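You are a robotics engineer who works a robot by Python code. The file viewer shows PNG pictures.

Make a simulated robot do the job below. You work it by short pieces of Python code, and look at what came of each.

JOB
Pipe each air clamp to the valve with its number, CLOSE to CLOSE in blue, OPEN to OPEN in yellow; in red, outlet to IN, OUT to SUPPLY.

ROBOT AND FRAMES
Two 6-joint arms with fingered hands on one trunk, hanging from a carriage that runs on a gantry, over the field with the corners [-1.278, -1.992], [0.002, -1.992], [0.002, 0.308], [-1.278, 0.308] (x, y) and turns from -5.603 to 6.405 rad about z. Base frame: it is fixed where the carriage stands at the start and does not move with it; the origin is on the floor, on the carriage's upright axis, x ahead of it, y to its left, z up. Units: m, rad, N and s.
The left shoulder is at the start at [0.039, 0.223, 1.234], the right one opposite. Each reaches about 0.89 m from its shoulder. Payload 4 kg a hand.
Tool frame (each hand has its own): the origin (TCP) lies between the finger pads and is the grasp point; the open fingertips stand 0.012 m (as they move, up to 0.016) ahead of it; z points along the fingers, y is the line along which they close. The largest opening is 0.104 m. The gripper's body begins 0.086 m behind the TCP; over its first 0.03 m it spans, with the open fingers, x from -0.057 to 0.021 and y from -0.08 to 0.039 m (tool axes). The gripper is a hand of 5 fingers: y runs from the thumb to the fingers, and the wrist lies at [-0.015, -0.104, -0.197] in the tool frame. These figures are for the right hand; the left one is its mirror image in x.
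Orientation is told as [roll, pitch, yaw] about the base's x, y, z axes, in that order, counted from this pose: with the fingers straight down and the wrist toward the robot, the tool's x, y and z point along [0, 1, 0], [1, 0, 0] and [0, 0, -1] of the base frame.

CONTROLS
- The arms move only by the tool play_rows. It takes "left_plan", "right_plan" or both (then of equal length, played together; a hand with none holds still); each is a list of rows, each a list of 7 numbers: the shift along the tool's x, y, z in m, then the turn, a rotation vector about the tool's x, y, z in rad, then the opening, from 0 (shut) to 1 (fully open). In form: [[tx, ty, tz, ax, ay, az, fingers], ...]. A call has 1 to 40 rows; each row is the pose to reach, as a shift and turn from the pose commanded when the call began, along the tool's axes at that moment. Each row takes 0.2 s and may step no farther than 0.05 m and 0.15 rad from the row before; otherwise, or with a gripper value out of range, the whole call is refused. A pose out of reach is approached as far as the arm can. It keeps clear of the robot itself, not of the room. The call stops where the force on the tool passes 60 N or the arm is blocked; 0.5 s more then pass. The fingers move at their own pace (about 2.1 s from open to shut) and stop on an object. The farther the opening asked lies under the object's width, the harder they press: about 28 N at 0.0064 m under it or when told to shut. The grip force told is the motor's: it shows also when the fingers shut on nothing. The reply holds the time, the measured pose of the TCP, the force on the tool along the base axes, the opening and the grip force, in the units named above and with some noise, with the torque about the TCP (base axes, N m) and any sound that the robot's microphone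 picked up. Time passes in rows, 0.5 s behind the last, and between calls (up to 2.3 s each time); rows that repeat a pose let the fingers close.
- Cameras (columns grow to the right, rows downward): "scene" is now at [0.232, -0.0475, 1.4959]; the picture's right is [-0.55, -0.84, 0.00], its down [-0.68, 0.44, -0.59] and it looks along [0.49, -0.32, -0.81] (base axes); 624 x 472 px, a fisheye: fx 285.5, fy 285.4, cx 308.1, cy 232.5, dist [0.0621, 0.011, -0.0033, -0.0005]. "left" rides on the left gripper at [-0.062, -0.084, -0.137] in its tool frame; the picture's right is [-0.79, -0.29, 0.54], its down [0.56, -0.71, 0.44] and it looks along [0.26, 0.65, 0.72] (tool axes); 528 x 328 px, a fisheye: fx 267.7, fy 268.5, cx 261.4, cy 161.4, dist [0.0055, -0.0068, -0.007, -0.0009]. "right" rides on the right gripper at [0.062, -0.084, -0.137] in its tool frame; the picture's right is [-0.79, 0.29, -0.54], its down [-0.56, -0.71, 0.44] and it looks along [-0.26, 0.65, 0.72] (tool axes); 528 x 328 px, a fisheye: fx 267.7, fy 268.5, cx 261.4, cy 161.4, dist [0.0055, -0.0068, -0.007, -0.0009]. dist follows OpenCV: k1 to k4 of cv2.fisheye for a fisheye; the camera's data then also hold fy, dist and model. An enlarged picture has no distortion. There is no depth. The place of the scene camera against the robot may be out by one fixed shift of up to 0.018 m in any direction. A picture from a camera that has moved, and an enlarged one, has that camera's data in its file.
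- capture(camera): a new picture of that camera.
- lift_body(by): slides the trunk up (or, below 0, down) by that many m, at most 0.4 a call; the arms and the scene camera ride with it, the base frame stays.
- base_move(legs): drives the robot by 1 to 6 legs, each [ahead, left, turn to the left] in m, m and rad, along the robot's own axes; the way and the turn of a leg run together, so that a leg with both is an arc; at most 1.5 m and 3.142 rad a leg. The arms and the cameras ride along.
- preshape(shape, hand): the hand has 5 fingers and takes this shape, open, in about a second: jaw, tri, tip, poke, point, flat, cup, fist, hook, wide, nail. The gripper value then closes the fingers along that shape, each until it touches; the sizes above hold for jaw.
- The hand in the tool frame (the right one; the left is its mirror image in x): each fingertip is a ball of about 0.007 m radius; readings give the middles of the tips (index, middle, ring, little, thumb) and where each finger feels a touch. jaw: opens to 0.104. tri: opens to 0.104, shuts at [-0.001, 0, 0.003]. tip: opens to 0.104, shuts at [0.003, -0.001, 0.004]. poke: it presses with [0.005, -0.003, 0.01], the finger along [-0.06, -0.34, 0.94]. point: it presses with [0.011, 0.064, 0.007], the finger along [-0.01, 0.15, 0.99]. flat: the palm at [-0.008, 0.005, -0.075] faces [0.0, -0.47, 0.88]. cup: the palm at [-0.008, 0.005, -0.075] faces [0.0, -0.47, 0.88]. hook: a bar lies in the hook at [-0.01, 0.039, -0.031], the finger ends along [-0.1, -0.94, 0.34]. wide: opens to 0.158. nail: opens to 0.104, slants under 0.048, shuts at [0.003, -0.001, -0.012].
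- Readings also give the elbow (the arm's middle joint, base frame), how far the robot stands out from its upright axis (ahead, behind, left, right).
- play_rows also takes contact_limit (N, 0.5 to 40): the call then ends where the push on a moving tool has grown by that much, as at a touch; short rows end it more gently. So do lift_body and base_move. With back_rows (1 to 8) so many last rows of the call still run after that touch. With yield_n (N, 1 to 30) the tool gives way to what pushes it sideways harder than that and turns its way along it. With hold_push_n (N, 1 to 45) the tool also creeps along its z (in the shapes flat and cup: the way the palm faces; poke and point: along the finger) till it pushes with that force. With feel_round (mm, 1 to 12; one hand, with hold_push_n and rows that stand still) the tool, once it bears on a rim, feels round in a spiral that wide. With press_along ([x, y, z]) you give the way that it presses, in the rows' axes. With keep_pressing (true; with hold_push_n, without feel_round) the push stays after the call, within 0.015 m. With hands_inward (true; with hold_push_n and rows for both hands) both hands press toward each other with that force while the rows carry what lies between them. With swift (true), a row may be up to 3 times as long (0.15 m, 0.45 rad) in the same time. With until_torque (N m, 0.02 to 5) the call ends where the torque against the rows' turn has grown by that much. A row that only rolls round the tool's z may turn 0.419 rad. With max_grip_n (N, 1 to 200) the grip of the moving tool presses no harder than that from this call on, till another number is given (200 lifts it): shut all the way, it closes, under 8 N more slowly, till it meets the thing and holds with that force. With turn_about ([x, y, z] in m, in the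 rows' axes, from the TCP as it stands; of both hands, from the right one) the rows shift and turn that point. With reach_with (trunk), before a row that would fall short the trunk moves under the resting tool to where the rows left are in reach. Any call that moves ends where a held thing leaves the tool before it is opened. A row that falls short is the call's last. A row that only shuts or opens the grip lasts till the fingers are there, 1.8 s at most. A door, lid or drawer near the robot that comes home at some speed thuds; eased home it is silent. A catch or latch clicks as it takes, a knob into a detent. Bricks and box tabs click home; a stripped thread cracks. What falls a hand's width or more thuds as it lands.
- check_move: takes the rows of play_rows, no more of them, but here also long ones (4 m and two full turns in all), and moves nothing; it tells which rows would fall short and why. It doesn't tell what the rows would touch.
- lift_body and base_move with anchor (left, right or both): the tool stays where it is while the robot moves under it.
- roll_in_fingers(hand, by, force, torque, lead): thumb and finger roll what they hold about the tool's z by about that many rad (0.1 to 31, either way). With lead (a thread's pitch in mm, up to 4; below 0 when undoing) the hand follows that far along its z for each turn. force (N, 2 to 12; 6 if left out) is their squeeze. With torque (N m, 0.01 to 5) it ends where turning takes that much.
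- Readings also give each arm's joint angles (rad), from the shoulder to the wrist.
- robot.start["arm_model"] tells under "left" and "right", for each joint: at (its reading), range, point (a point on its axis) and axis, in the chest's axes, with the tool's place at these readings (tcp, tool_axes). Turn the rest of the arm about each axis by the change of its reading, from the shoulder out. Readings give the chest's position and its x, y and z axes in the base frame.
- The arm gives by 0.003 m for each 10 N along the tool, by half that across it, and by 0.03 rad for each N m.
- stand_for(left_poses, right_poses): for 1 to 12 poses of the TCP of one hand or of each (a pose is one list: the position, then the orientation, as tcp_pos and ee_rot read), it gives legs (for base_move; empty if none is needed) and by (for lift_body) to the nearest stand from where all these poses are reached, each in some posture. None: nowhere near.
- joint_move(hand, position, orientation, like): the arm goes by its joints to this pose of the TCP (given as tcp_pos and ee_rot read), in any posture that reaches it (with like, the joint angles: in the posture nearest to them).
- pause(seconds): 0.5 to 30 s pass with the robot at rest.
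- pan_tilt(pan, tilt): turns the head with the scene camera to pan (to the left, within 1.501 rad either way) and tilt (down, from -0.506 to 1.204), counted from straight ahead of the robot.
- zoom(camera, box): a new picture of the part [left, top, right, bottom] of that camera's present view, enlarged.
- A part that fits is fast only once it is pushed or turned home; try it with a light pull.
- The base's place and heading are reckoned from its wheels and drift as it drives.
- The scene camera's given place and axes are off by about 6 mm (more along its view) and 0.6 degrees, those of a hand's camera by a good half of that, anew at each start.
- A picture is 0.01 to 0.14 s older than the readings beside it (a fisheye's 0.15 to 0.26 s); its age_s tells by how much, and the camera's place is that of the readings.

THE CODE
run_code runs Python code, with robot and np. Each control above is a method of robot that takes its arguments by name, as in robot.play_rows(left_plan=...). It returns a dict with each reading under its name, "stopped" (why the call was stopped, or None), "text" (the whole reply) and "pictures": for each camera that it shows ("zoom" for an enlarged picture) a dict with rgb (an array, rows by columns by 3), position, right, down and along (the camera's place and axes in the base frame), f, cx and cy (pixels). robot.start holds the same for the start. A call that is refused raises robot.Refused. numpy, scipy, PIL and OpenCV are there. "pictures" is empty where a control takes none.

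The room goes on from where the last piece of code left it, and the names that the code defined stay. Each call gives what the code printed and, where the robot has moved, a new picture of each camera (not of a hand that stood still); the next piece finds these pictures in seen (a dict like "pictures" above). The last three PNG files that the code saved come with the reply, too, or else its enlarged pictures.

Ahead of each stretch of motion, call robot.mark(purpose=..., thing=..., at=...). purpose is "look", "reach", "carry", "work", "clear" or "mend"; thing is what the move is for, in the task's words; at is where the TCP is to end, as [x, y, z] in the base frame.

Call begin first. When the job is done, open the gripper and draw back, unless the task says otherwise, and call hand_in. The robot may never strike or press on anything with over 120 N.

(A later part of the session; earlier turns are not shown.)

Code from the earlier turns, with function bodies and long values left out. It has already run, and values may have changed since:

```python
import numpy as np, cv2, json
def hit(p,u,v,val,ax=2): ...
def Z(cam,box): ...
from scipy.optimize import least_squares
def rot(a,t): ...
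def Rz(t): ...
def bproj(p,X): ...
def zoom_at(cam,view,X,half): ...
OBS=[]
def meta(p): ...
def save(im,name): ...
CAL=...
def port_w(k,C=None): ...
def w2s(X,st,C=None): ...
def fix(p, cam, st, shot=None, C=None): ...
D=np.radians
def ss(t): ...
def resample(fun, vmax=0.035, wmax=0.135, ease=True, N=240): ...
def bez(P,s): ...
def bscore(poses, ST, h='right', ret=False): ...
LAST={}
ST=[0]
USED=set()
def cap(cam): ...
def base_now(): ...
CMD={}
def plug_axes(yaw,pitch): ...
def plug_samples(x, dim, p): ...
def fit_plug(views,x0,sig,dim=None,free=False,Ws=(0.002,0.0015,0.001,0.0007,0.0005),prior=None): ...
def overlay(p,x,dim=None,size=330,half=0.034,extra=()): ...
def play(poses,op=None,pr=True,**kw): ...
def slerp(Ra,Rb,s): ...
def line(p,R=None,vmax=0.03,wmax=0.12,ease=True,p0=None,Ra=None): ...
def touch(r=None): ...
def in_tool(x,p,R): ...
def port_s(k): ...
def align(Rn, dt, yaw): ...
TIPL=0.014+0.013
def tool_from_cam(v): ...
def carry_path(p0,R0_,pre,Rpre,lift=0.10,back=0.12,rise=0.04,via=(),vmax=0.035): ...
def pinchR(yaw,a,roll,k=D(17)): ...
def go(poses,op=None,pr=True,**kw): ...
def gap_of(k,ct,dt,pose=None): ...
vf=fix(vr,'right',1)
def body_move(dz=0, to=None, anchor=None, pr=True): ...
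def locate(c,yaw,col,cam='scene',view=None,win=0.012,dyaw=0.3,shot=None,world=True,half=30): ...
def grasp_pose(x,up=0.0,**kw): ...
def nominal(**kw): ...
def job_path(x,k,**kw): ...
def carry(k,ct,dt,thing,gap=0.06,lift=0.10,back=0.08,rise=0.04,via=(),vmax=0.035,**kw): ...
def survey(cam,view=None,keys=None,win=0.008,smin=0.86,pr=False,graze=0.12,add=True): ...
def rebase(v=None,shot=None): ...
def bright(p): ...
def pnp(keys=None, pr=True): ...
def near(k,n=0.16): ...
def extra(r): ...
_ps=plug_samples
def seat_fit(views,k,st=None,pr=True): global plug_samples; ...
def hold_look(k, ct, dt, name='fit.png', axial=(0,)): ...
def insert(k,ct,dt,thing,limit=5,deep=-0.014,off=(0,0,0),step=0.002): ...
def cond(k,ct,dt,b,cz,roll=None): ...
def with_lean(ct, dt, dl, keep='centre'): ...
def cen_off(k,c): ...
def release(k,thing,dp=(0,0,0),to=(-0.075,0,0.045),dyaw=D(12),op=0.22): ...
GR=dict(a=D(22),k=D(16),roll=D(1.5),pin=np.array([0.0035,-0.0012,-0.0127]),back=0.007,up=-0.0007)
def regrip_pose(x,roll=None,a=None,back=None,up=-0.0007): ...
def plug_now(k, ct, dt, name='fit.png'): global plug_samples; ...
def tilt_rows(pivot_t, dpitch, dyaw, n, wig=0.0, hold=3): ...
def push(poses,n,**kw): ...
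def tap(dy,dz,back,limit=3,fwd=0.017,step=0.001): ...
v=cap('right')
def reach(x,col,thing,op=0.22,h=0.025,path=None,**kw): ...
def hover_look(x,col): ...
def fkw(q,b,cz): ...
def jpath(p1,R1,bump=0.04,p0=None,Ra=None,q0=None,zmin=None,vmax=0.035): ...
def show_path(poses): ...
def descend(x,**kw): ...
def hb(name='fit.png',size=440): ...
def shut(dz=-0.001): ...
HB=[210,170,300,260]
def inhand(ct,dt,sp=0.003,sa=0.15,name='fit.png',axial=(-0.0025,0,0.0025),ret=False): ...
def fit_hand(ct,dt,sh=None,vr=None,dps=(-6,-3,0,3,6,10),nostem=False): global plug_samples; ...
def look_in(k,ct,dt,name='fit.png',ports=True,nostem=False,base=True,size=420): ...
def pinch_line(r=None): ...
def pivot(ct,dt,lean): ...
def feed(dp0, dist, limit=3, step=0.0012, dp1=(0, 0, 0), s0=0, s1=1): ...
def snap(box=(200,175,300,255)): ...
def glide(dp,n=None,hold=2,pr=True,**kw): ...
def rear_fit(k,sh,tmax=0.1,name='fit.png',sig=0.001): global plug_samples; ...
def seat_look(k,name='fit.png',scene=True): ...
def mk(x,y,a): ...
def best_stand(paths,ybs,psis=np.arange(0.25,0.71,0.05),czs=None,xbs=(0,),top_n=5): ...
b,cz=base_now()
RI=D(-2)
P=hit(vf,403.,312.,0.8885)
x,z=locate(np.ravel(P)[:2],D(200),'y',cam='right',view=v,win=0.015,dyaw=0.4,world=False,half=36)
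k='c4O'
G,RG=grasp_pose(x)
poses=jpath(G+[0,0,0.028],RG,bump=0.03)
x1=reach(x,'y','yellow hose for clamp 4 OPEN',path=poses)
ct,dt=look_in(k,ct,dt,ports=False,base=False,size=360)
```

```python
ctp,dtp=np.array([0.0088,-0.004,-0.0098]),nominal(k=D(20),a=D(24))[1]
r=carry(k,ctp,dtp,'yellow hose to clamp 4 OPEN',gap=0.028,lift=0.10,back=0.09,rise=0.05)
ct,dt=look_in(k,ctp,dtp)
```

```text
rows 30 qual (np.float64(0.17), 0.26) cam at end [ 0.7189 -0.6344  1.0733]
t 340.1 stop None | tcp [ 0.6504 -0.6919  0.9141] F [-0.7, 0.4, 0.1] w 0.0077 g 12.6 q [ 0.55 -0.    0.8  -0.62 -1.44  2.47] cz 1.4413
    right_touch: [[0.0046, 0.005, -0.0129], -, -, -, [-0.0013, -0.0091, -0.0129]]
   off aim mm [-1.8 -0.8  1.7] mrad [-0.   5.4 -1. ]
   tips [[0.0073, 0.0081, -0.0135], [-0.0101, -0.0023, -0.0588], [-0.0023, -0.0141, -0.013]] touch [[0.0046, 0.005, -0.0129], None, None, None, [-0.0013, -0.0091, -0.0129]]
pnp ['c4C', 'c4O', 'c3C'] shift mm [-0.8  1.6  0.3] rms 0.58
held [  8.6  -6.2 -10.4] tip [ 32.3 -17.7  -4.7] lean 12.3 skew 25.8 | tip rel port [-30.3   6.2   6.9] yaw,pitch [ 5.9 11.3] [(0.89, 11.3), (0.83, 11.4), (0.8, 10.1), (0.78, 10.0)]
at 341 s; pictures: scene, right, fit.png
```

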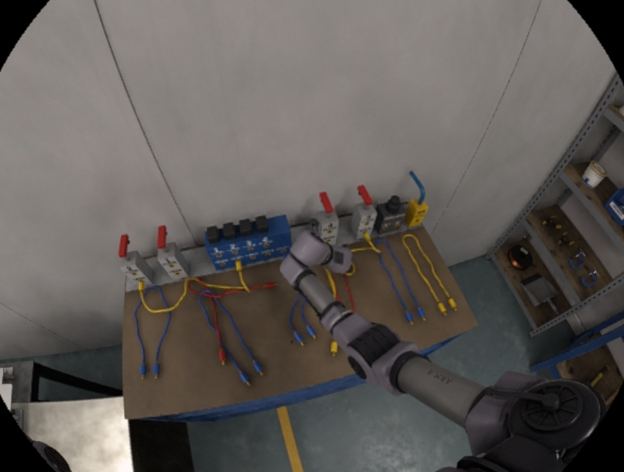

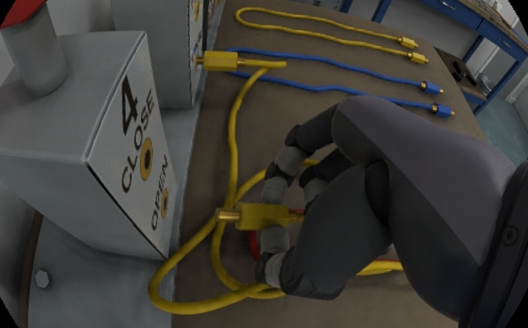

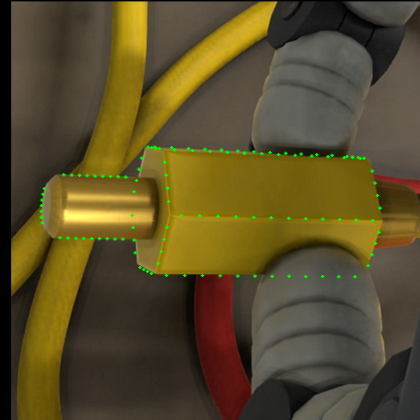

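```python
C0,D0=ct.copy(),dt.copy();PIT=D(4)
def ins_pose(k,ct,dt,gap,roll=None):
    X,yw=port_s(k);R=align(pinchR(yw,np.arcsin(dt[2]),RI if roll is None else roll,np.arctan2(-dt[1],dt[0])),dt,yw);R=rot(Rz(yw)@[0,-1.,0],PIT)@R
    return X-Rz(yw)@[gap,0,0]-R@(ct+TIPL*dt),R
def insert(k,ct,dt,thing,limit=5,deep=-0.016,off=(0,0,0),step=0.002):
    off=np.array(off,float);robot.mark(purpose='work',thing=thing,at=ins_pose(k,ct,dt,-0.008)[0].tolist())
    p1,R1=ins_pose(k,ct,dt,0.004);p1=p1+off;p0=CMD['p'].copy();Ra=CMD['R'].copy();d=Rz(port_s(k)[1])@[1.,0,0];L=max(0.006,(p1-p0)@d)
    poses=resample(lambda s:(bez([p0,p1-d*L*0.66,p1-d*L*0.33,p1],s),slerp(Ra,R1,ss(min(1,1.4*s)))),0.005,0.04,ease=False,N=40)
    poses+=[(p1+d*a,R1) for a in np.arange(step,0.004-deep+1e-6,step)]
    r=go(poses,0.0,pr=False,contact_limit=limit);print('insert t',r['time'],(r['stopped'] or '')[:18],'of',len(poses),'F',r['right_ft_force'],'grip',r['right_grip_force'],'tip',gap_of(k,ct,dt),extra(r));return r
def glide(dp,n=None,hold=2,pr=True,**kw):
    pa=CMD['p'].copy();Rn=CMD['R'].copy();dp=np.array(dp,float)/1000;n=n or max(1,int(np.ceil(np.linalg.norm(dp)/0.002)))
    r=play([(pa+dp*(i+1)/n,Rn) for i in range(n)]+[(pa+dp,Rn)]*hold,None,pr=False,**kw);F=np.array(r.get('right_mean force',r['right_ft_force']))
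    if pr:print('glide',np.round(dp*1000,1),'t',r['time'],'F',F,'grip',r['right_grip_force'],'tip',gap_of(k,ct,dt),r['stopped'] or '',extra(r) or '')
    return F
def clear_pts(k):
    pe,Re=ins_pose(k,ct,dt,-0.010);X=port_s(k)[0]
    print('at end, rel port mm: cam',np.round((pe+Re@[0.062,-0.084,-0.137]-X)*1000),'body',np.round([(pe+Re@[0.021,y,-0.086]-X)*1000 for y in(-0.08,-0.045,0.039)]).tolist())
clear_pts(k);print('tip by reading now',gap_of(k,ct,dt))
r=insert(k,ct,dt,'yellow plug into clamp 4 OPEN')
```

```text
at end, rel port mm: cam [ 26.  42. 144.] body [[3.0, 58.0, 85.0], [-11.0, 27.0, 79.0], [-46.0, -49.0, 67.0]]
tip by reading now [-30.1   4.    7.8]
NOT PLAYED: right hand would fall short: row 10, 11, 12, 13, 14, 15, 16, 17 (row 10: joint 3 at its end (1 is at the shoulder); short by 0.005 m and 0.0 rad; the last pose is in reach with the trunk moved by -0.15 m; with reach_with the robot looks for a place from which the rows are in reach)
right fingertips at the last pose, as now bent (base frame): [[0.694, -0.704, 0.922], [0.67, -0.69, 0.964], [0.654, -0.681, 0.967], [0.64, -0.671, 0.968], [0.694, -0.68, 0.923]]
Traceback (most recent call last):
  File "code140", line 20, in <module>
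    r=insert(k,ct,dt,'yellow plug into clamp 4 OPEN')
  File "code140", line 10, in insert
    r=go(poses,0.0,pr=False,contact_limit=limit);print('insert t',r['time'],(r['stopped'] or '')[:18],'of',len(poses),'F',r['right_ft_force'],'grip',r['right_grip_force'],'tip',gap_of(k,ct,dt),extra(r));return r
  File "code38", line 5, in go
    print('NOT PLAYED:',t);raise RuntimeError('check failed')
                           ^^^^^^^^^^^^^^^^^^^^^^^^^^^^^^^^^^
RuntimeError: check failed
at 341 s; pictures: scene
```

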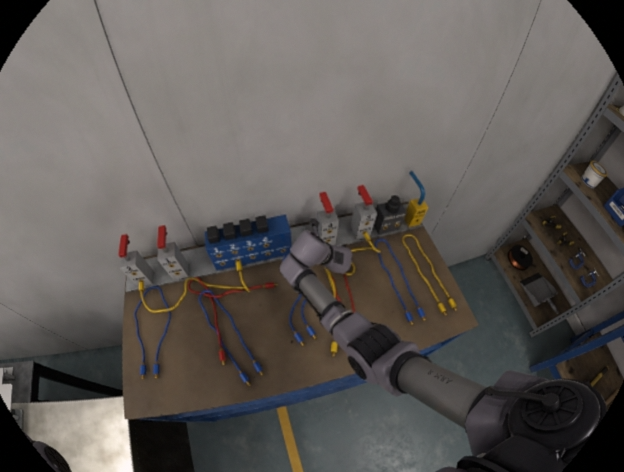

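```python
def job_path(x,k,**kw):
    G,RG=grasp_pose(x,**kw);pre,Rp=ins_pose(k,C0,D0,0.03)
    return [(G,RG)]+carry_path(G,RG,pre,Rp,lift=0.09)[::2]+[(pre,Rp),ins_pose(k,C0,D0,-0.016)]
b,cz=base_now()
for pit in(4,7):
    PIT=D(pit);P1=[ins_pose(k,ct,dt,g) for g in(0.03,0,-0.016)];P2=job_path(mk(0.362,-0.708,182),'OUT')
    for dx,dy,dps,dz in((0,0,0,0),(0,0,0,-0.03),(0,0,0,-0.05),(0,0,0,-0.08),(0.02,0,0,0),(0.04,0,0,0),(0.03,0,0.04,0)):
        S=[(b[0]+dx,b[1]+dy,b[2]+dps,cz+dz)];print(pit,(dx,dy,dps,dz),np.round(bscore(P1,S),2),np.round(bscore(P2,S),2))
PIT=D(4)
```

```text
4 (0, 0, 0, 0) [-9.] [-9.]
4 (0, 0, 0, -0.03) [-9.] [-9.]
4 (0, 0, 0, -0.05) [0.3] [0.26]
4 (0, 0, 0, -0.08) [0.24] [-9.]
4 (0.02, 0, 0, 0) [0.] [-9.]
4 (0.04, 0, 0, 0) [0.38] [0.41]
4 (0.03, 0, 0.04, 0) [0.37] [0.37]
7 (0, 0, 0, 0) [-9.] [-9.]
7 (0, 0, 0, -0.03) [0.24] [0.21]
7 (0, 0, 0, -0.05) [0.35] [0.27]
7 (0, 0, 0, -0.08) [0.27] [-9.]
7 (0.02, 0, 0, 0) [0.31] [0.29]
7 (0.04, 0, 0, 0) [0.4] [0.43]
7 (0.03, 0, 0.04, 0) [0.4] [0.37]
at 341 s; pictures: none, as the robot has not moved
```

```python
robot.mark(purpose='carry',thing='yellow hose to clamp 4 OPEN',at=ins_pose(k,ct,dt,-0.008)[0].tolist())
body_move(-0.05,anchor='right')
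ct,dt=look_in(k,ct,dt,size=360);print('tip by reading now',gap_of(k,ct,dt))
r=insert(k,ct,dt,'yellow plug into clamp 4 OPEN')
```

```text
t 342.0 stop None | tcp [ 0.6507 -0.692   0.9137] F [0.0, 0.5, -0.6] w 0.0085 g 12.3 q [ 0.53 -0.    1.   -0.61 -1.58  2.37] cz 1.3898
    right_touch: [[0.004, 0.0049, -0.0124], -, -, -, [-0.0003, -0.0099, -0.013]]
   aim-meas [-0.3  0.2 -1.5] [-0.5  0.   0.9]
pnp ['c4C', 'c4O', 'c3C'] shift mm [-0.5  1.6  0.7] rms 0.51
held [  8.6  -6.3 -10.4] tip [ 32.4 -17.7  -4.8] lean 12.1 skew 25.6 | tip rel port [-30.1   6.1   7.1] yaw,pitch [ 5.8 11.5] [(0.84, 11.5), (0.82, 10.2), (0.82, 10.1), (0.77, 14.6)]
tip by reading now [-29.9   4.    7.6]
insert t 345.7 stopped in row 15  of 17 F [-2.6, -0.7, 0.3] grip 26.8 tip [ 5.5 -2.3 -1. ] []
at 346 s; pictures: scene, right, left, fit.png
```

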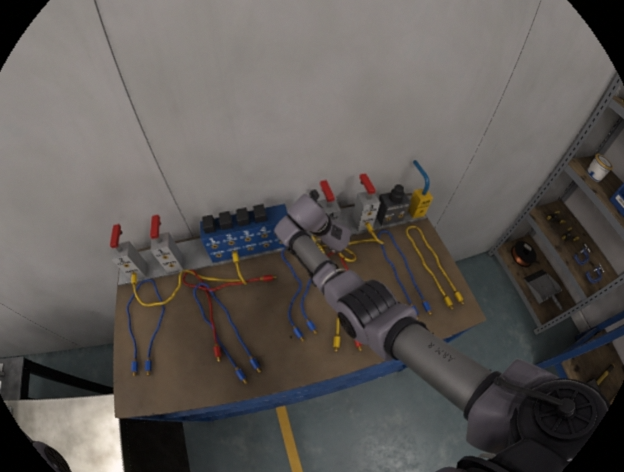

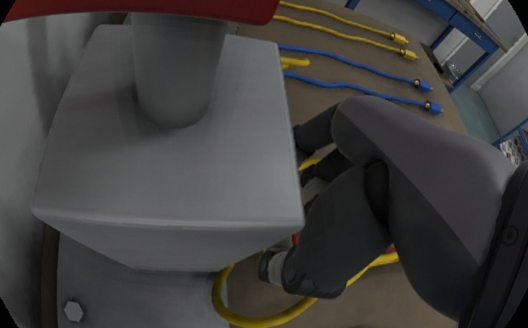

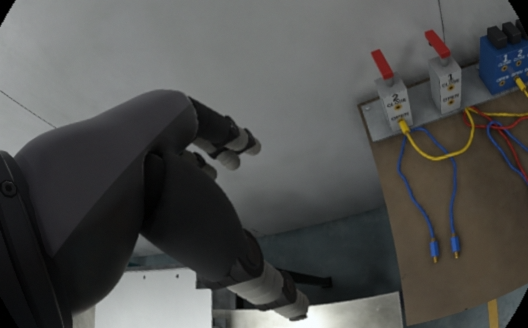

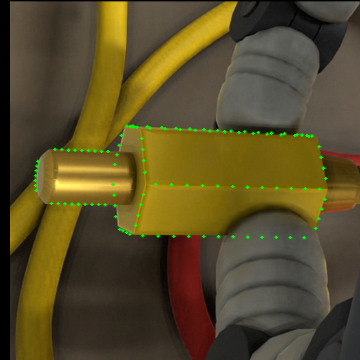

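```python
F=glide((4,0,0.4))
if F[0]>-7:F=glide((2.5,0.3*F[1],0.3*F[2]))
print('touch',LAST.get('right_touch'))
```

```text
glide [4.  0.  0.4] t 346.8 F [-6.72 -0.5   0.43] grip 28.3 tip [ 9.1 -1.5 -0.8]  
glide [ 2.5 -0.2  0.1] t 347.7 F [-9.51 -0.33  0.83] grip 28.2 tip [ 9.6 -1.6 -1.4]  
touch [[0.0057, 0.0054, -0.0135], None, None, None, [-0.0016, -0.0079, -0.0142]]
at 348 s; pictures: scene
```

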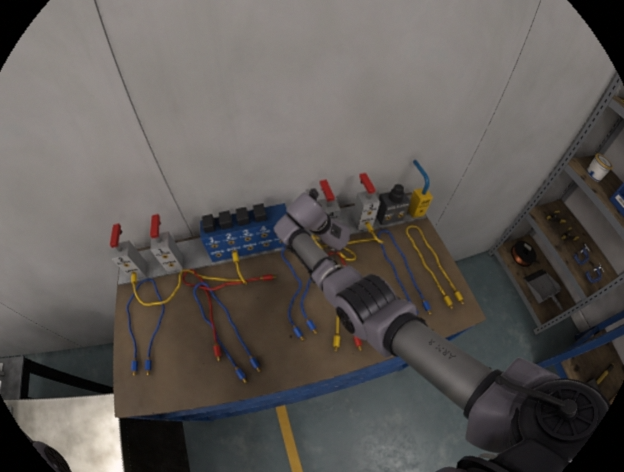

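```python
robot.mark(purpose='work',thing='yellow plug in clamp 4 OPEN: light pull',at=(CMD['p']+[-0.008,0,0]).tolist())
F=glide((-8,0,-0.3),n=3)
if F[0]<1.6:F=glide((-0.7*(2.6-F[0]),0,0))
```

```text
glide [-8.   0.  -0.3] t 349.1 F [ 2.66  0.23 -0.87] grip 28.4 tip [ 6.2 -2.3  0.1]
at 349 s; pictures: scene
```

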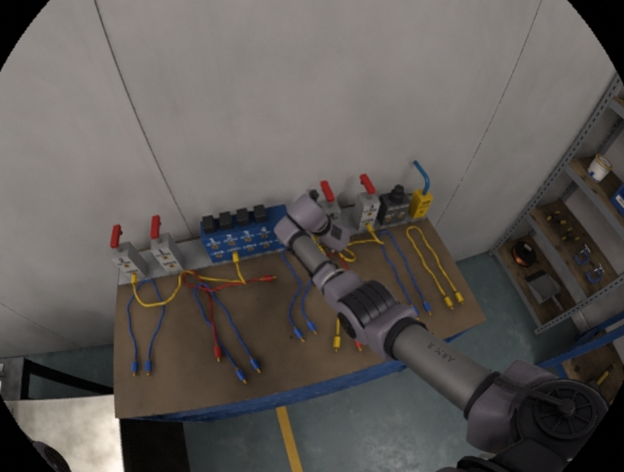

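```python
r=release(k,'yellow plug in clamp 4 OPEN',dp=(0.0017,0,0))
xs=seat_look(k,scene=False)
```

```text
t 351.3 stop None | tcp [ 0.6087 -0.6941  0.9554] F [0.1, 0.2, 0.6] w 0.0238 g 0.2 q [ 0.45  0.02  1.32 -0.53 -1.82  2.08] cz 1.3901
   off aim mm [0.  0.  1.1] mrad [2.2 0.5 4.7]
seat c4O gap mm 5.7 yz [-1.4 -1.6] yaw,pitch deg [4.2 4.6] [0.79]
at 351 s; pictures: scene, right, fit.png
```

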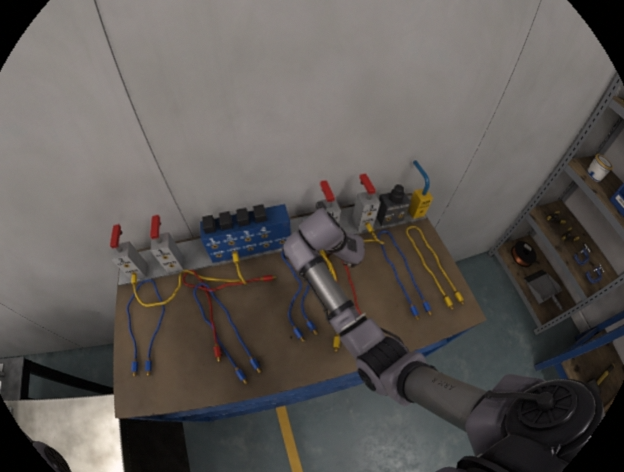

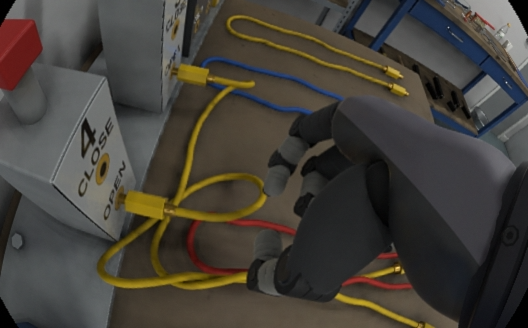

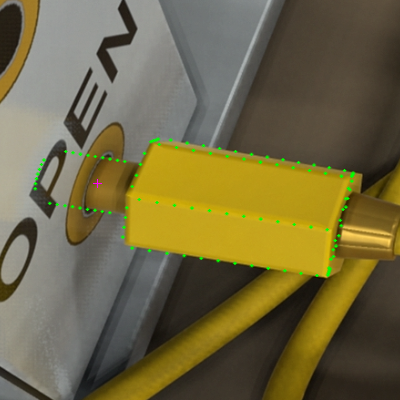

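```python
def seat_fit(views,k,st=None,pr=True,tilts=((0,0),(2,4),(-2,-4),(4,8),(-4,-8))):
    global plug_samples
    st=ST[0] if st is None else st;X=w2s(port_w(k),st);yw=CAL['stand'][st][2]+CAL['rack'][1];res=[]
    def ps(x,dim,p):
        S=_ps(x,dim,p);return S[(S[:,0]<2)|((S[:,0]==2)&(S[:,2]<0.3))]
    def prior(xx):
        d=plug_axes(xx[3],xx[4])[0];e=xx[:3]+d*(X[0]-xx[0])/d[0]-X;return np.array([e[1]/0.0008,e[2]/0.0008])
    plug_samples=ps
    try:
        c=[fit_plug(views,np.r_[X-[0.014+g,0,0],yw,0,ro],np.r_[.004,.004,.004,.1,.1,.5],Ws=(0.002,0.0015,0.001,0.0005),prior=prior) for g in(0.002,0.006) for ro in(0,0.35,0.7)]
        x0=max(c,key=lambda a:sum(a[2]))[0];g=X[0]-x0[0]
        for ty,tp in tilts:
            d=plug_axes(yw+D(ty),D(tp))[0]
            x,_,inl=fit_plug(views,np.r_[X-d*g,yw+D(ty),D(tp),x0[5]],np.r_[.004,.004,.004,.1,.002,.5],Ws=(0.0015,0.001,0.0006),prior=prior)
            x,_,inl=fit_plug(views,x,np.r_[.004,.004,.004,.1,.1,.5],Ws=(0.0005,0.0003,0.0003),prior=prior);res.append((np.mean(inl),x))
    finally:plug_samples=_ps
    res.sort(key=lambda a:-a[0]);x=res[0][1]
    if pr:print('seat',k,'gap mm %.1f'%((X[0]-x[0]-0.014)*1000),'yz',np.round((x[1:3]-X[1:])*1000,1),'| inl,yaw,pitch',[(round(float(i),2),round(float(np.degrees(a[3]-yw)),1),round(float(np.degrees(a[4])),1)) for i,a in res])
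    return x
sh,vr=pnp(near(k,0.3));st=ST[0];ims=[]
for kk in('c4O','c3O'):
    X,yw=port_s(kk);z=fix(zoom_at('right',fix(vr,'right',st,sh),X+[-0.018,0,0.0],40 if kk=='c4O' else 32),'right',st,sh);xs=seat_fit([z],kk);ims.append(overlay(bright(z),xs,size=560,half=0.028,extra=[X]))
    if kk=='c3O':
        zs=fix(zoom_at('scene',fix(cap('scene'),'scene',st),X+[-0.018,0,0],16),'scene',st);seat_fit([zs],kk);seat_fit([z,zs],kk)
save(np.hstack(ims),'a.png')
```

```text
pnp ['c4C', 'c3C', 'OUT', 'IN'] shift mm [1.6 1.  0.4] rms 0.66
seat c4O gap mm 6.8 yz [-0.8  1. ] | inl,yaw,pitch [(0.87, 2.1, -3.0), (0.84, 3.9, 3.9), (0.73, 4.0, 4.2), (0.7, 1.4, -3.0), (0.63, 2.0, -1.4)]
seat c3O gap mm 6.2 yz [-1.6  0.3] | inl,yaw,pitch [(0.99, 3.8, -0.4), (0.94, 4.2, -0.2), (0.91, 5.8, 1.5), (0.84, 0.8, -3.5), (0.53, 11.0, 7.9)]
seat c3O gap mm 5.8 yz [-3.4 -1.5] | inl,yaw,pitch [(0.98, 6.6, 6.0), (0.95, 4.1, 0.0), (0.94, 4.5, 1.2), (0.88, 2.5, -3.0), (0.81, 1.2, -6.8)]
seat c3O gap mm 5.7 yz [-3.3 -1.6] | inl,yaw,pitch [(0.96, 6.4, 2.2), (0.96, 5.9, 1.8), (0.94, 4.9, 0.7), (0.85, 2.8, -1.5), (0.55, 11.2, 8.3)]
at 351 s; pictures: a.png
```

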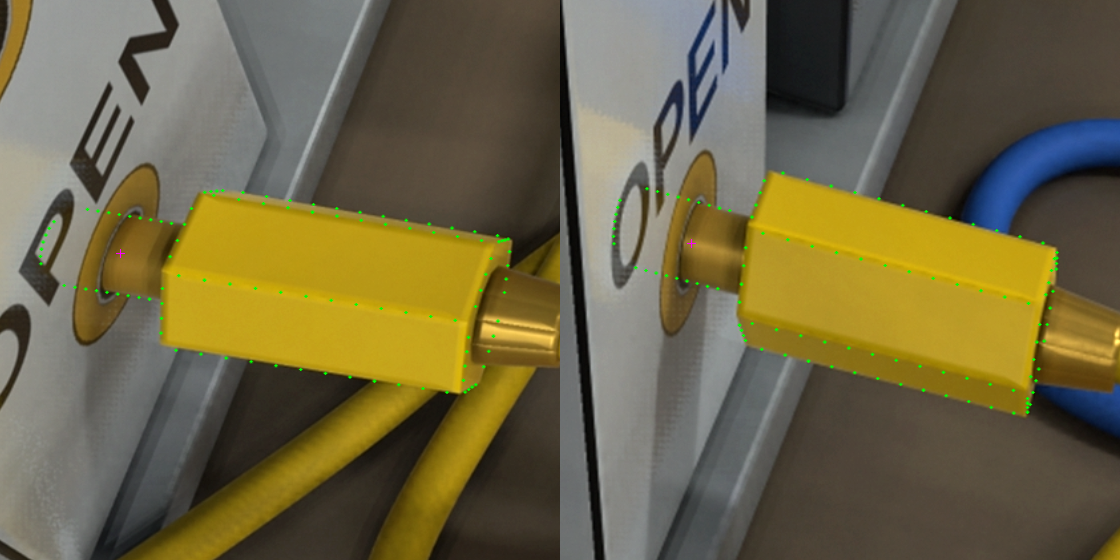

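```python
GR['a']=D(14);GR['k']=D(24)
def seat_look(k,name='fit.png'):
    sh,vr=pnp(near(k,0.2),pr=False);rebase(vr,sh);st=ST[0];X,yw=port_s(k)
    z=fix(zoom_at('right',fix(vr,'right',st,sh),X+[-0.015,0,0.0],40),'right',st,sh);xs=seat_fit([z],k,tilts=((0,0),(2,4),(-2,-4)))
    save(overlay(bright(z),xs,size=330,half=0.03,extra=[X]),name);return xs
k='OUT';x=mk(0.365,-0.709,183);x[:3]=w2s(x[:3],ST[0]);b,cz=base_now()
print('job',bscore(job_path(x,k),[(*b,cz)]))
G,RG=grasp_pose(x);poses=jpath(G+[0,0,0.03],RG,bump=0.03);show_path(poses)
x1=reach(x,'r','red hose for regulator OUT',path=poses);x1[3]%=2*np.pi
```

```text
job [0.277]
[[0.608, -0.693, 0.955], [0.584, -0.702, 0.952], [0.555, -0.709, 0.952], [0.525, -0.715, 0.954], [0.495, -0.719, 0.954], [0.465, -0.721, 0.951], [0.433, -0.719, 0.941], [0.399, -0.715, 0.923], [0.373, -0.709, 0.902]]
rows 25 qual (np.float64(0.16), 0.15)
t 356.8 stop None | tcp [ 0.3698 -0.7105  0.9019] F [0.0, -0.4, -0.9] w 0.0238 g 0.0 q [-0.37  0.76  2.08  1.19 -1.21 -0.56] cz 1.3901
   off aim mm [-3.3 -1.7 -0.2] mrad [-5.9  2.9 -3.3]
   camera pose - aim mm [-2.4 -1.8  0.7] [-5.2  2.  -2.4]
plug right [ 0.3617 -0.7078  0.8882] yaw 184.9 pitch 0.5 inl 0.73 score 1.35
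   vs scene mm [-4.   1.4 -0.3] deg 1.9
at 357 s; pictures: scene, right, fit.png
```

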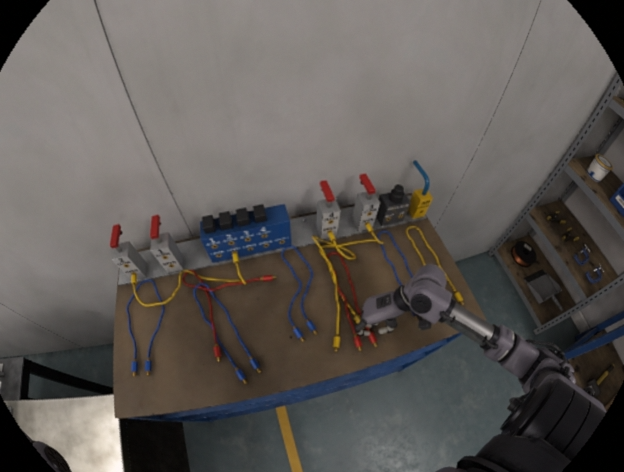

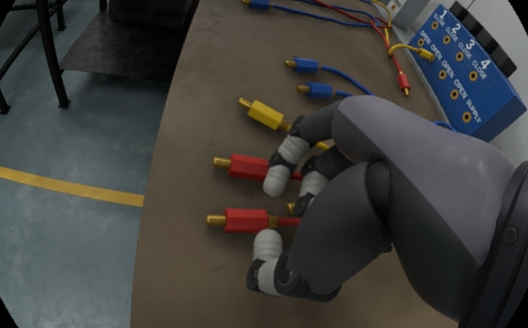

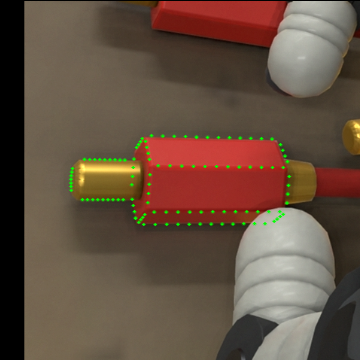

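```python
def landed(r):
    T=r.get('right_touch') or [None]*5;F=r.get('right_mean force') or r['right_ft_force']
    return T[0] is not None and T[4] is not None and all(t is None for t in T[1:4]) and 2<F[2]<10 and r['right_tcp_pos'][2]<0.8765 and abs(T[0][1])<0.026 and abs(T[4][1])<0.026
r=descend(x1);hb('a.png',360)
if landed(r):
    r=shut(0);ct,dt=look_in(k,C0,D0,ports=False,base=False,size=330)
```

```text
t 358.6  tcp [0.371, -0.7066, 0.8761] aim [ 0.3692 -0.7072  0.8718] mean F [-2.68, 0.15, 11.3] T [0.18, -0.51, 0.0]
   tips [[0.0076, 0.0186, -0.0124], [-0.0098, -0.0039, -0.0477], [-0.0001, -0.0186, -0.0126]] touch [None, None, [-0.0306, 0.0252, -0.0268], None, None]
at 359 s; pictures: scene, right, a.png
```

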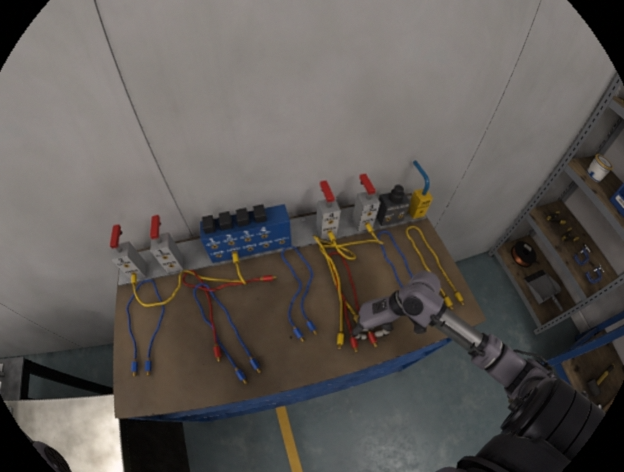

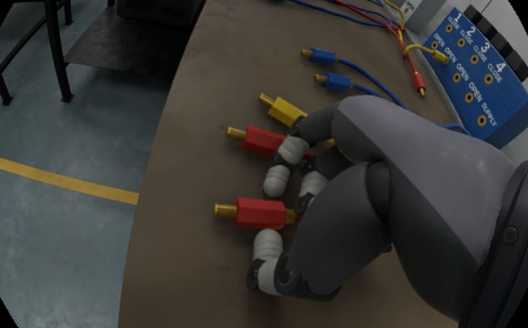

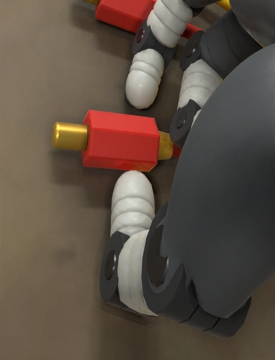

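```python
G,RG=grasp_pose(x1,a=D(8.5))
r=go(line(G,RG,vmax=0.003,wmax=0.04,ease=False)+[(G,RG)]*2,None,pr=False);print('tcp',r['right_tcp_pos'],'mean F',r.get('right_mean force'));touch()
if landed(r):
    r=shut(0);ct,dt=look_in(k,C0,D0,ports=False,base=False,size=330)
```

```text
tcp [0.3717, -0.7073, 0.8743] mean F [0.78, 0.03, 6.13]
   tips [[0.0075, 0.0169, -0.0114], [-0.0098, -0.0039, -0.0477], [-0.0001, -0.0186, -0.0126]] touch [[0.0032, 0.0138, -0.006], None, None, None, [-0.0044, -0.0142, -0.006]]
t 361.9  tcp [0.3714, -0.7071, 0.8721] F [-0.6, -0.4, 3.4] [-0.15, 0.17, 5.04] w 0.0104 grip 21.1 []
   tips [[0.0068, 0.0075, -0.015], [-0.0104, -0.0042, -0.0523], [-0.0003, -0.0106, -0.0145]] touch [[0.0067, 0.0062, -0.0146], None, [-0.0281, 0.0233, -0.0277], None, [0.0002, -0.0059, -0.0145]]
held [  6.2  -8.7 -12.3] tip [ 29.1 -16.2   0. ] lean 27.1 skew 18.1 | tip rel port [-372.4  189.5  -47.8] yaw,pitch [-181.1  -18.4] [(0.5, -18.4), (0.47, -17.1), (0.47, -19.5), (0.46, -14.6)]
at 362 s; pictures: scene, right, fit.png
```

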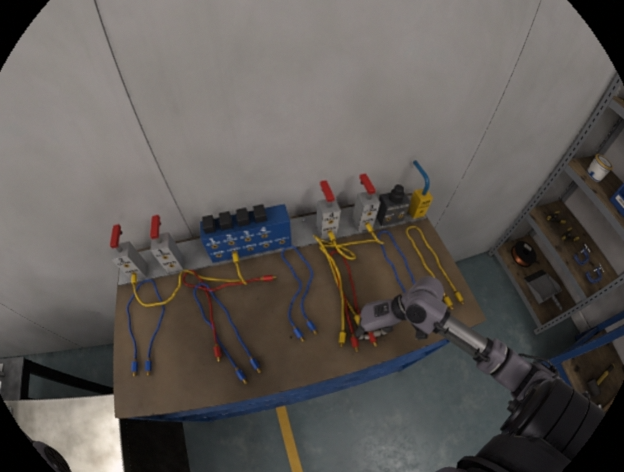

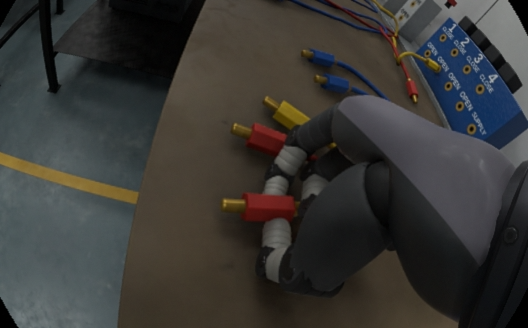

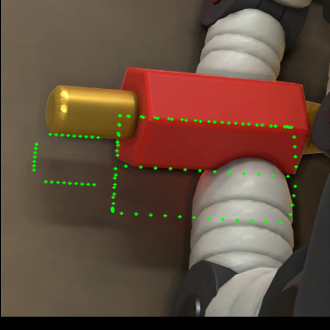

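```python
def fit_hand(ct,dt,sh=None,vr=None,dps=(-6,-3,0,3,6,10),nostem=False):
    vr=vr or cap('right');pt,Rt=tool_from_cam(fix(vr,'right',ST[0],sh,dict(CAL,right=np.zeros(6))));z=fix(Z('right',HB),'right',ST[0],sh)
    c=pt+Rt@ct;d=Rt@dt;res=[];sg=np.r_[.003,.003,.003,.15,.1,.5];x0=np.r_[c,np.arctan2(d[1],d[0]),np.arcsin(d[2]),0]
    C=[fit_plug([z],x0+[0,0,0,0,0,r_],sg,Ws=(0.003,0.002,0.001,0.0005)) for r_ in(0,0.35,0.7)]
    if max(a[2][0] for a in C)<0.72:
        C+=[fit_plug([z],x0+np.r_[z['down']*dv+z['right']*du,0,0,r_],sg,Ws=(0.003,0.002,0.001,0.0005)) for r_ in(0,0.5) for dv in(-0.006,-0.003,0.003) for du in(-0.003,0.003)]
    ro=max(C,key=lambda a:a[2][0])[0]
    for dp in dps:
        x=ro+[0,0,0,0,D(dp),0]
        x,_,inl=fit_plug([z],x,np.r_[.003,.003,.003,.1,.002,.5],Ws=(0.0015,0.001,0.0006))
        x,_,inl=fit_plug([z],x,np.r_[.005,.005,.005,.2,.2,.5],Ws=(0.0005,0.0003,0.0003));res.append((inl[0],x))
    res.sort(key=lambda a:-a[0]);x=res[0][1];c,d=in_tool(x,pt,Rt)
    return c,d,x,z,(pt,Rt),[(round(i,2),round(float(np.degrees(x_[4])),1)) for i,x_ in res[:4]]
ct,dt=look_in(k,C0,D0,ports=False,base=False,size=420)
```

```text
held [  9.3  -2.4 -15.1] tip [ 33.4 -14.1 -11.5] lean 7.6 skew 26.1 | tip rel port [-374.   192.5  -35.5] yaw,pitch [-172.9    0.9] [(0.76, 0.9), (0.75, 1.3), (0.73, 1.4), (0.72, -3.5)]
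at 362 s; pictures: fit.png
```

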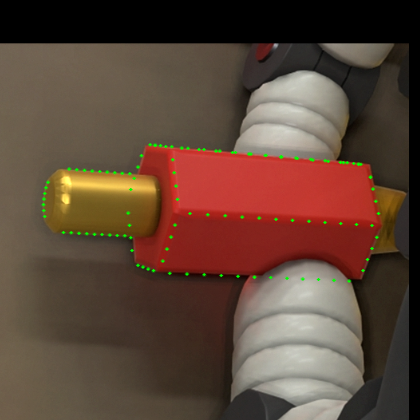

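```python
RI=D(-10);PIT=D(7)
r=carry(k,C0,D0,'red hose to regulator OUT',gap=0.03,lift=0.12,back=0.09,rise=0.05)
ct,dt=look_in(k,C0,D0,size=360);print('tip by reading now',gap_of(k,ct,dt));clear_pts(k)
```

```text
rows 28 qual (np.float64(0.33), 0.25) cam at end [ 0.735  -0.8795  1.0744]
t 368.4 stop None | tcp [ 0.6494 -0.899   0.9072] F [-0.2, -1.0, -0.1] w 0.007 g 12.8 q [ 0.49  0.46  1.    0.   -1.55  2.18] cz 1.3901
    right_touch: [[0.0062, 0.0068, -0.0131], -, -, -, [0.0026, -0.0071, -0.0126]]
   off aim mm [ 0.4  1.8 -1.3] mrad [3.1 5.7 0.1]
   tips [[0.0071, 0.0084, -0.0119], [-0.01, -0.0015, -0.0588], [0.001, -0.0107, -0.0143]] touch [[0.0062, 0.0068, -0.0131], None, None, None, [0.0026, -0.0071, -0.0126]]
pnp [] shift mm [0. 0. 0.] rms None
held [ 5.7  2.  -7.8] tip [28.4 -5.4  4.8] lean 27.9 skew 17.9 | tip rel port [-33.9  -6.4 -14.5] yaw,pitch [ -4.1 -10.2] [(0.53, -10.2), (0.52, -9.5), (0.5, -8.0), (0.5, -7.6)]
tip by reading now [-34.6  -5.5 -14.8]
at end, rel port mm: cam [-26.  37. 157.] body [[-30.0, 57.0, 95.0], [-38.0, 25.0, 83.0], [-58.0, -52.0, 55.0]]
at 368 s; pictures: scene, right, fit.png
```

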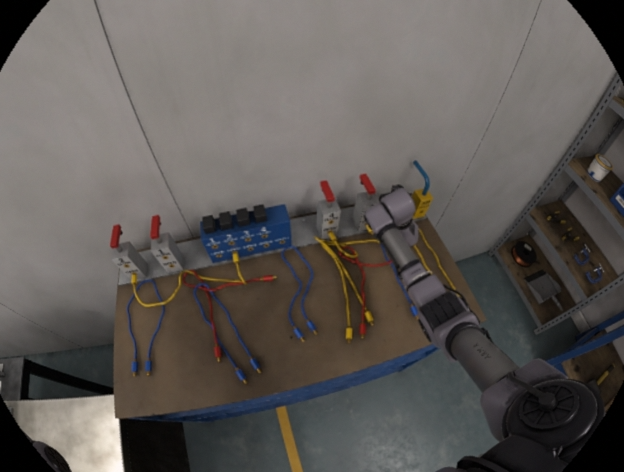

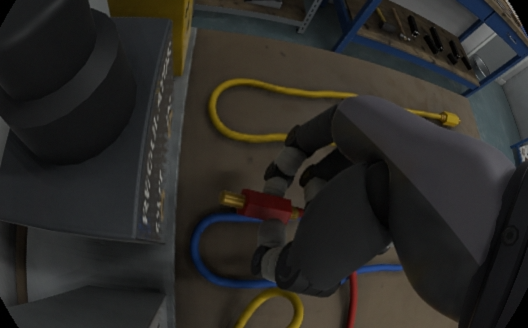

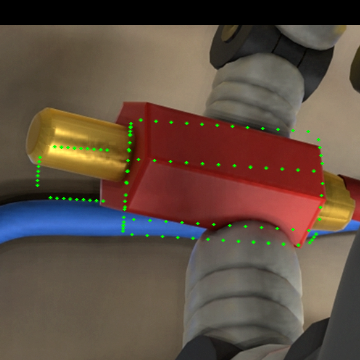

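```python
def fit_hand(ct,dt,sh=None,vr=None,dps=(-6,-3,0,3,6,10),nostem=False):
    vr=vr or cap('right');pt,Rt=tool_from_cam(fix(vr,'right',ST[0],sh,dict(CAL,right=np.zeros(6))));z=fix(Z('right',HB),'right',ST[0],sh)
    c=pt+Rt@ct;d=Rt@dt;res=[];sg=np.r_[.003,.003,.003,.15,.1,.5];x0=np.r_[c,np.arctan2(d[1],d[0]),np.arcsin(d[2]),0];Ws=(0.003,0.002,0.001,0.0005)
    C=[fit_plug([z],x0+[0,0,0,0,0,r_],sg,Ws=Ws) for r_ in(0,0.35,0.7)]
    if max(a[2][0] for a in C)<0.74:
        # start from the coloured body's own middle and slant in the picture
        im=cv2.GaussianBlur(z['rgb'],(0,0),2).astype(float);n=im/(im.sum(2,keepdims=True)+10);u0=bproj(z,c+z['down']*-0.001).astype(int);ref=np.median(n[u0[1]-12:u0[1]+12,u0[0]-12:u0[0]+12].reshape(-1,3),0)
        m=cv2.morphologyEx((np.linalg.norm(n-ref,axis=2)<0.09).astype(np.uint8),cv2.MORPH_OPEN,np.ones((75,75),np.uint8)[:1].T if False else cv2.getStructuringElement(cv2.MORPH_ELLIPSE,(71,71)))
        ys,xs_=np.nonzero(m);starts=[]
        for dy in(-14,-7,0,7):
            for dv in(-0.005,-0.002,0.001):starts.append(x0+np.r_[z['down']*dv,D(dy),0,0])
        C+=[fit_plug([z],s+[0,0,0,0,0,r_],sg,Ws=Ws) for s in starts for r_ in(0,0.5)]
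    ro=max(C,key=lambda a:a[2][0])[0]
    for dp in dps:
        x=ro+[0,0,0,0,D(dp),0]
        x,_,inl=fit_plug([z],x,np.r_[.003,.003,.003,.1,.002,.5],Ws=(0.0015,0.001,0.0006))
        x,_,inl=fit_plug([z],x,np.r_[.005,.005,.005,.2,.2,.5],Ws=(0.0005,0.0003,0.0003));res.append((inl[0],x))
    res.sort(key=lambda a:-a[0]);x=res[0][1];c,d=in_tool(x,pt,Rt)
    return c,d,x,z,(pt,Rt),[(round(i,2),round(float(np.degrees(x_[4])),1)) for i,x_ in res[:4]]
ct,dt=look_in(k,C0,D0,size=420)
def ring_view(keys,sh=None,half=45,name='a.png',size=560):
    vf=fix(cap('right'),'right',ST[0],sh);z=fix(zoom_at('right',vf,np.mean([port_s(j)[0] for j in keys],0),half),'right',ST[0],sh);im=np.clip(bright(z)['rgb']*1.5,0,255).astype(np.uint8);s=size/im.shape[0];im=cv2.resize(im,(size,size),interpolation=cv2.INTER_CUBIC)
    for j in keys:
        X,yw=port_s(j)
        for a in np.arange(4)*np.pi/2:
            q=bproj(z,X+Rz(yw)@[0,0.0095*np.cos(a),0.0095*np.sin(a)])*s;cv2.circle(im,(int(q[0]*4),int(q[1]*4)),6,(255,0,255),-1,cv2.LINE_AA,2)
    save(im,name)
ring_view(['OUT','IN'])
```

```text
pnp [] shift mm [0. 0. 0.] rms None
held [  9.6  -0.9 -12.5] tip [35.2 -8.9 -9.4] lean 6.7 skew 17.5 | tip rel port [-31.3  -8.9   1.1] yaw,pitch [-9.2 10.3] [(0.85, 10.3), (0.84, 10.3), (0.83, 10.3), (0.81, 10.1)]
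at 368 s; pictures: fit.png, a.png
```

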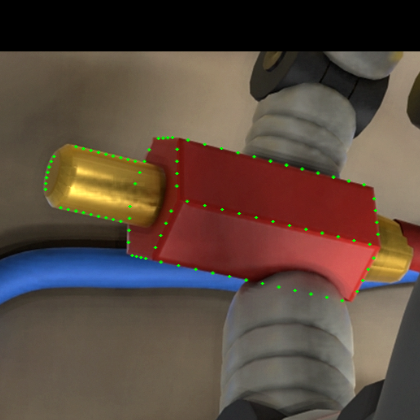

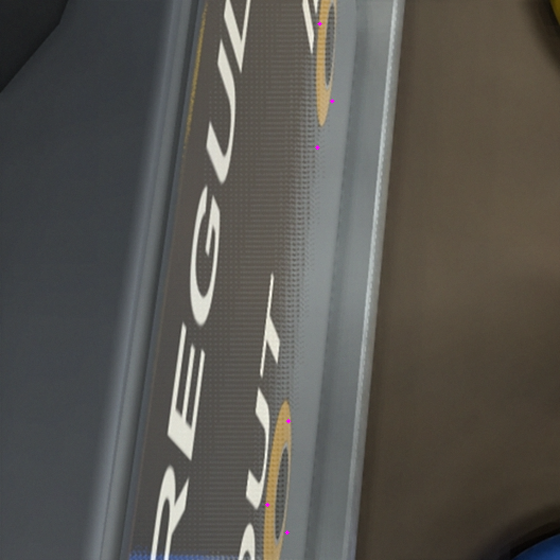

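```python
def ring_obs(keys,view):
    st=ST[0];vf=fix(view,'right',st);O=[]
    for j in keys:
        X,yw=port_s(j);d=X-vf['position']
        if j in USED or j=='AIR' or not(0.03<d[0]/np.linalg.norm(d)<0.2):continue
        z=zoom_at('right',vf,X,30)
        if z is None:continue
        zf=fix(z,'right',st);im=cv2.GaussianBlur(z['rgb'].astype(np.float32),(0,0),1);g=(im[...,0]-im[...,2])/(im.sum(2)+10)
        m=cv2.morphologyEx((g>0.11).astype(np.uint8),cv2.MORPH_CLOSE,np.ones((5,5),np.uint8));n,lab,stt,cen=cv2.connectedComponentsWithStats(m);u=bproj(zf,X)
        E=bproj(zf,np.array([X+Rz(yw)@[0,0.009*np.cos(a),0.009*np.sin(a)] for a in np.linspace(0,2*np.pi,40)]));Lp=np.ptp(E[:,1]);best=None
        for i in range(1,n):
            if abs(stt[i,3]/Lp-1)<0.15 and stt[i,2]<np.ptp(E[:,0])+14:
                P=np.argwhere(lab==i)[:,::-1].astype(np.float32);h=cv2.convexHull(P);M=cv2.moments(h);c=np.array([M['m10'],M['m01']])/M['m00']
                if best is None or np.linalg.norm(c-u)<np.linalg.norm(best-u):best=c
        if best is not None and np.linalg.norm(best-u)<zf['f']*0.005/np.linalg.norm(d):O.append(dict(k=j,p=meta(z),uv=best))
    return O
def pnp(keys=None,pr=True):
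    st=ST[0];n0=len(OBS);sh,view,out=survey('right',keys=keys);O=OBS[n0:];sg=np.r_[[.0012]*3,[.0015]*3]
    O=O+ring_obs([j for j in keys if j not in out],view)
    def res(e):
        C=dict(CAL,shot={('right',sh):e});r=[]
        for o in O:
            q=fix(o['p'],'right',st,sh,C);X=w2s(port_w(o['k']),st);n=np.linalg.norm(X-q['position'])
            r.append((bproj(q,X)-o['uv'])/(q['f']*np.hypot(0.0003,0.00012/n)))
        return np.concatenate(r+[e/sg])
    f=least_squares(res,np.zeros(6),x_scale=1e-3,loss='soft_l1',f_scale=2);CAL['shot'][('right',sh)]=f.x
    if pr:print('pnp',[o['k'] for o in O],'shift mm',np.round(np.c_[view['right'],view['down'],view['along']]@f.x[:3]*1000,1),'rms',np.sqrt(np.mean(f.fun[:-6]**2)).round(2) if O else None)
    return sh,view
ct,dt=look_in(k,ct,dt,name=None)
for p_ in(4,7,10):
    PIT=D(p_);clear_pts(k);print('   reach',bscore([ins_pose(k,ct,dt,g) for g in(0.03,-0.016)],[(*b,cz)]))
```

```text
pnp ['OUT', 'IN'] shift mm [-0.3  2.2 -0.8] rms 0.1
held [  9.5  -0.9 -12.4] tip [35.1 -8.8 -9.2] lean 6.8 skew 17.3 | tip rel port [-31.6  -6.7   0.2] yaw,pitch [-9.4 10.2] [(0.88, 10.2), (0.86, 10.2), (0.86, 10.8), (0.82, 10.0)]
at end, rel port mm: cam [ 33.  40. 144.] body [[2.0, 58.0, 88.0], [-7.0, 25.0, 80.0], [-31.0, -54.0, 62.0]]
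   reach [0.2123]
at end, rel port mm: cam [ 25.  40. 145.] body [[-2.0, 58.0, 88.0], [-12.0, 25.0, 79.0], [-34.0, -54.0, 60.0]]
   reach [0.3965]
at end, rel port mm: cam [ 17.  40. 145.] body [[-7.0, 58.0, 87.0], [-16.0, 25.0, 78.0], [-37.0, -54.0, 57.0]]
   reach [0.4982]
at 368 s; pictures: 906_zoom.png, 907_zoom.png, 908_zoom.png
```

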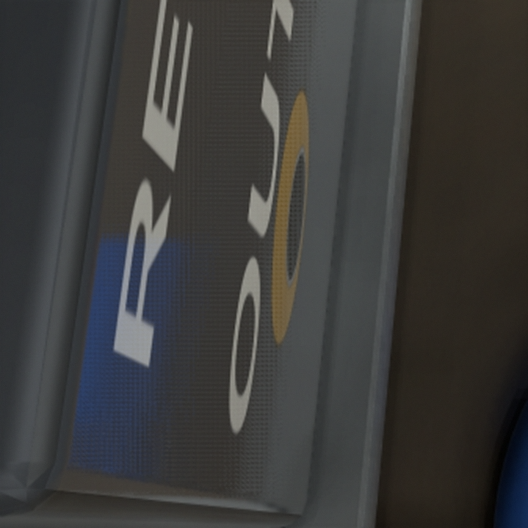

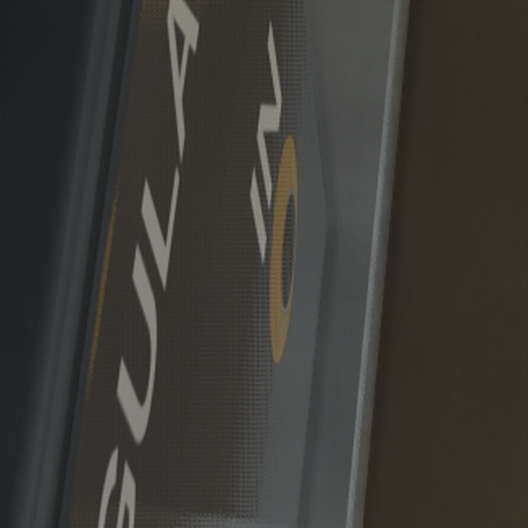

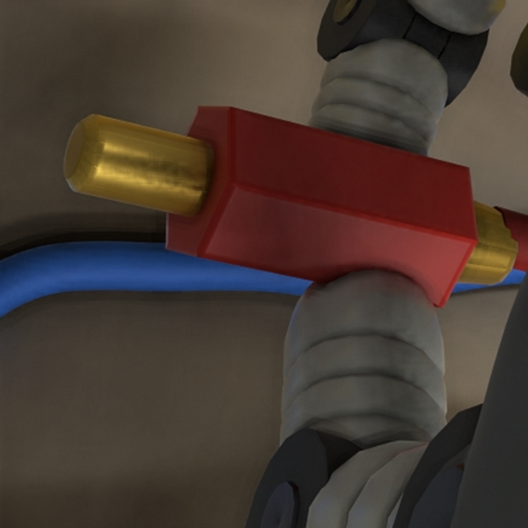

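```python
PIT=D(6);RI=D(-12)
r=insert(k,ct,dt,'red plug into regulator OUT');touch()
```

```text
insert t 371.4 stopped in row 12  of 17 F [-2.1, 0.0, 0.7] grip 26.1 tip [ 0.5 -3.6  0.3] []
   tips [[0.0064, 0.0078, -0.0131], [-0.01, -0.0015, -0.0588], [-0.0012, -0.0108, -0.0136]] touch [[0.0061, 0.0064, -0.0134], None, None, None, [-0.0003, -0.0079, -0.0137]]
at 371 s; pictures: scene, right
```

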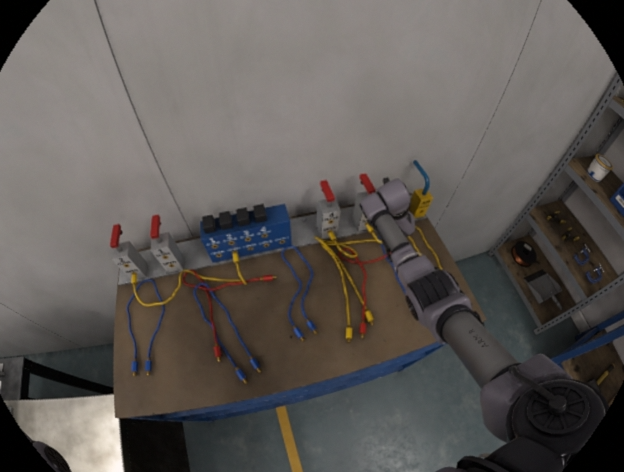

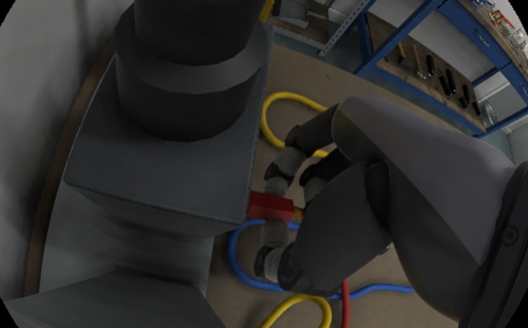

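```python
ims=[];snap((210,170,300,260))
robot.mark(purpose='mend',thing='red plug into regulator OUT',at=(CMD['p']+[-0.013,0,0]).tolist())
F=glide((-13,0,0),n=3,hold=0);snap((210,170,300,260));save(np.hstack(ims),'a.png')
shp=max(s for c_,s in CAL['shot'] if c_=='right' and np.abs(CAL['shot'][(c_,s)]).max()>1e-5)
vr=cap('right');c_,d_,x_,z,pose,info=fit_hand(ct,dt,shp,vr)
print('held',np.round(c_*1000,1),'tip',np.round((c_+TIPL*d_)*1000,1),'lean %.1f skew %.1f'%(np.degrees(np.arcsin(d_[2])),np.degrees(np.arctan2(-d_[1],d_[0]))),'| tip rel port',gap_of(k,c_,d_,pose),np.round(np.degrees(x_[3:5]),1),info)
save(overlay(bright(z),x_,size=360,half=0.027),'fit.png')
```

```text
glide [-13.   0.   0.] t 373.5 F [-0.2  0.9 -0.3] grip 12.3 tip [-12.1  -3.8   1.7]  
held [  8.7   0.1 -10.9] tip [34.5 -7.2 -8.1] lean 6.0 skew 15.8 | tip rel port [-13.8  -0.6  -1.3] [-1.8  7.2] [(0.74, 7.2), (0.7, 9.8), (0.69, 7.4), (0.68, 7.9)]
at 374 s; pictures: scene, right, a.png, fit.png
```

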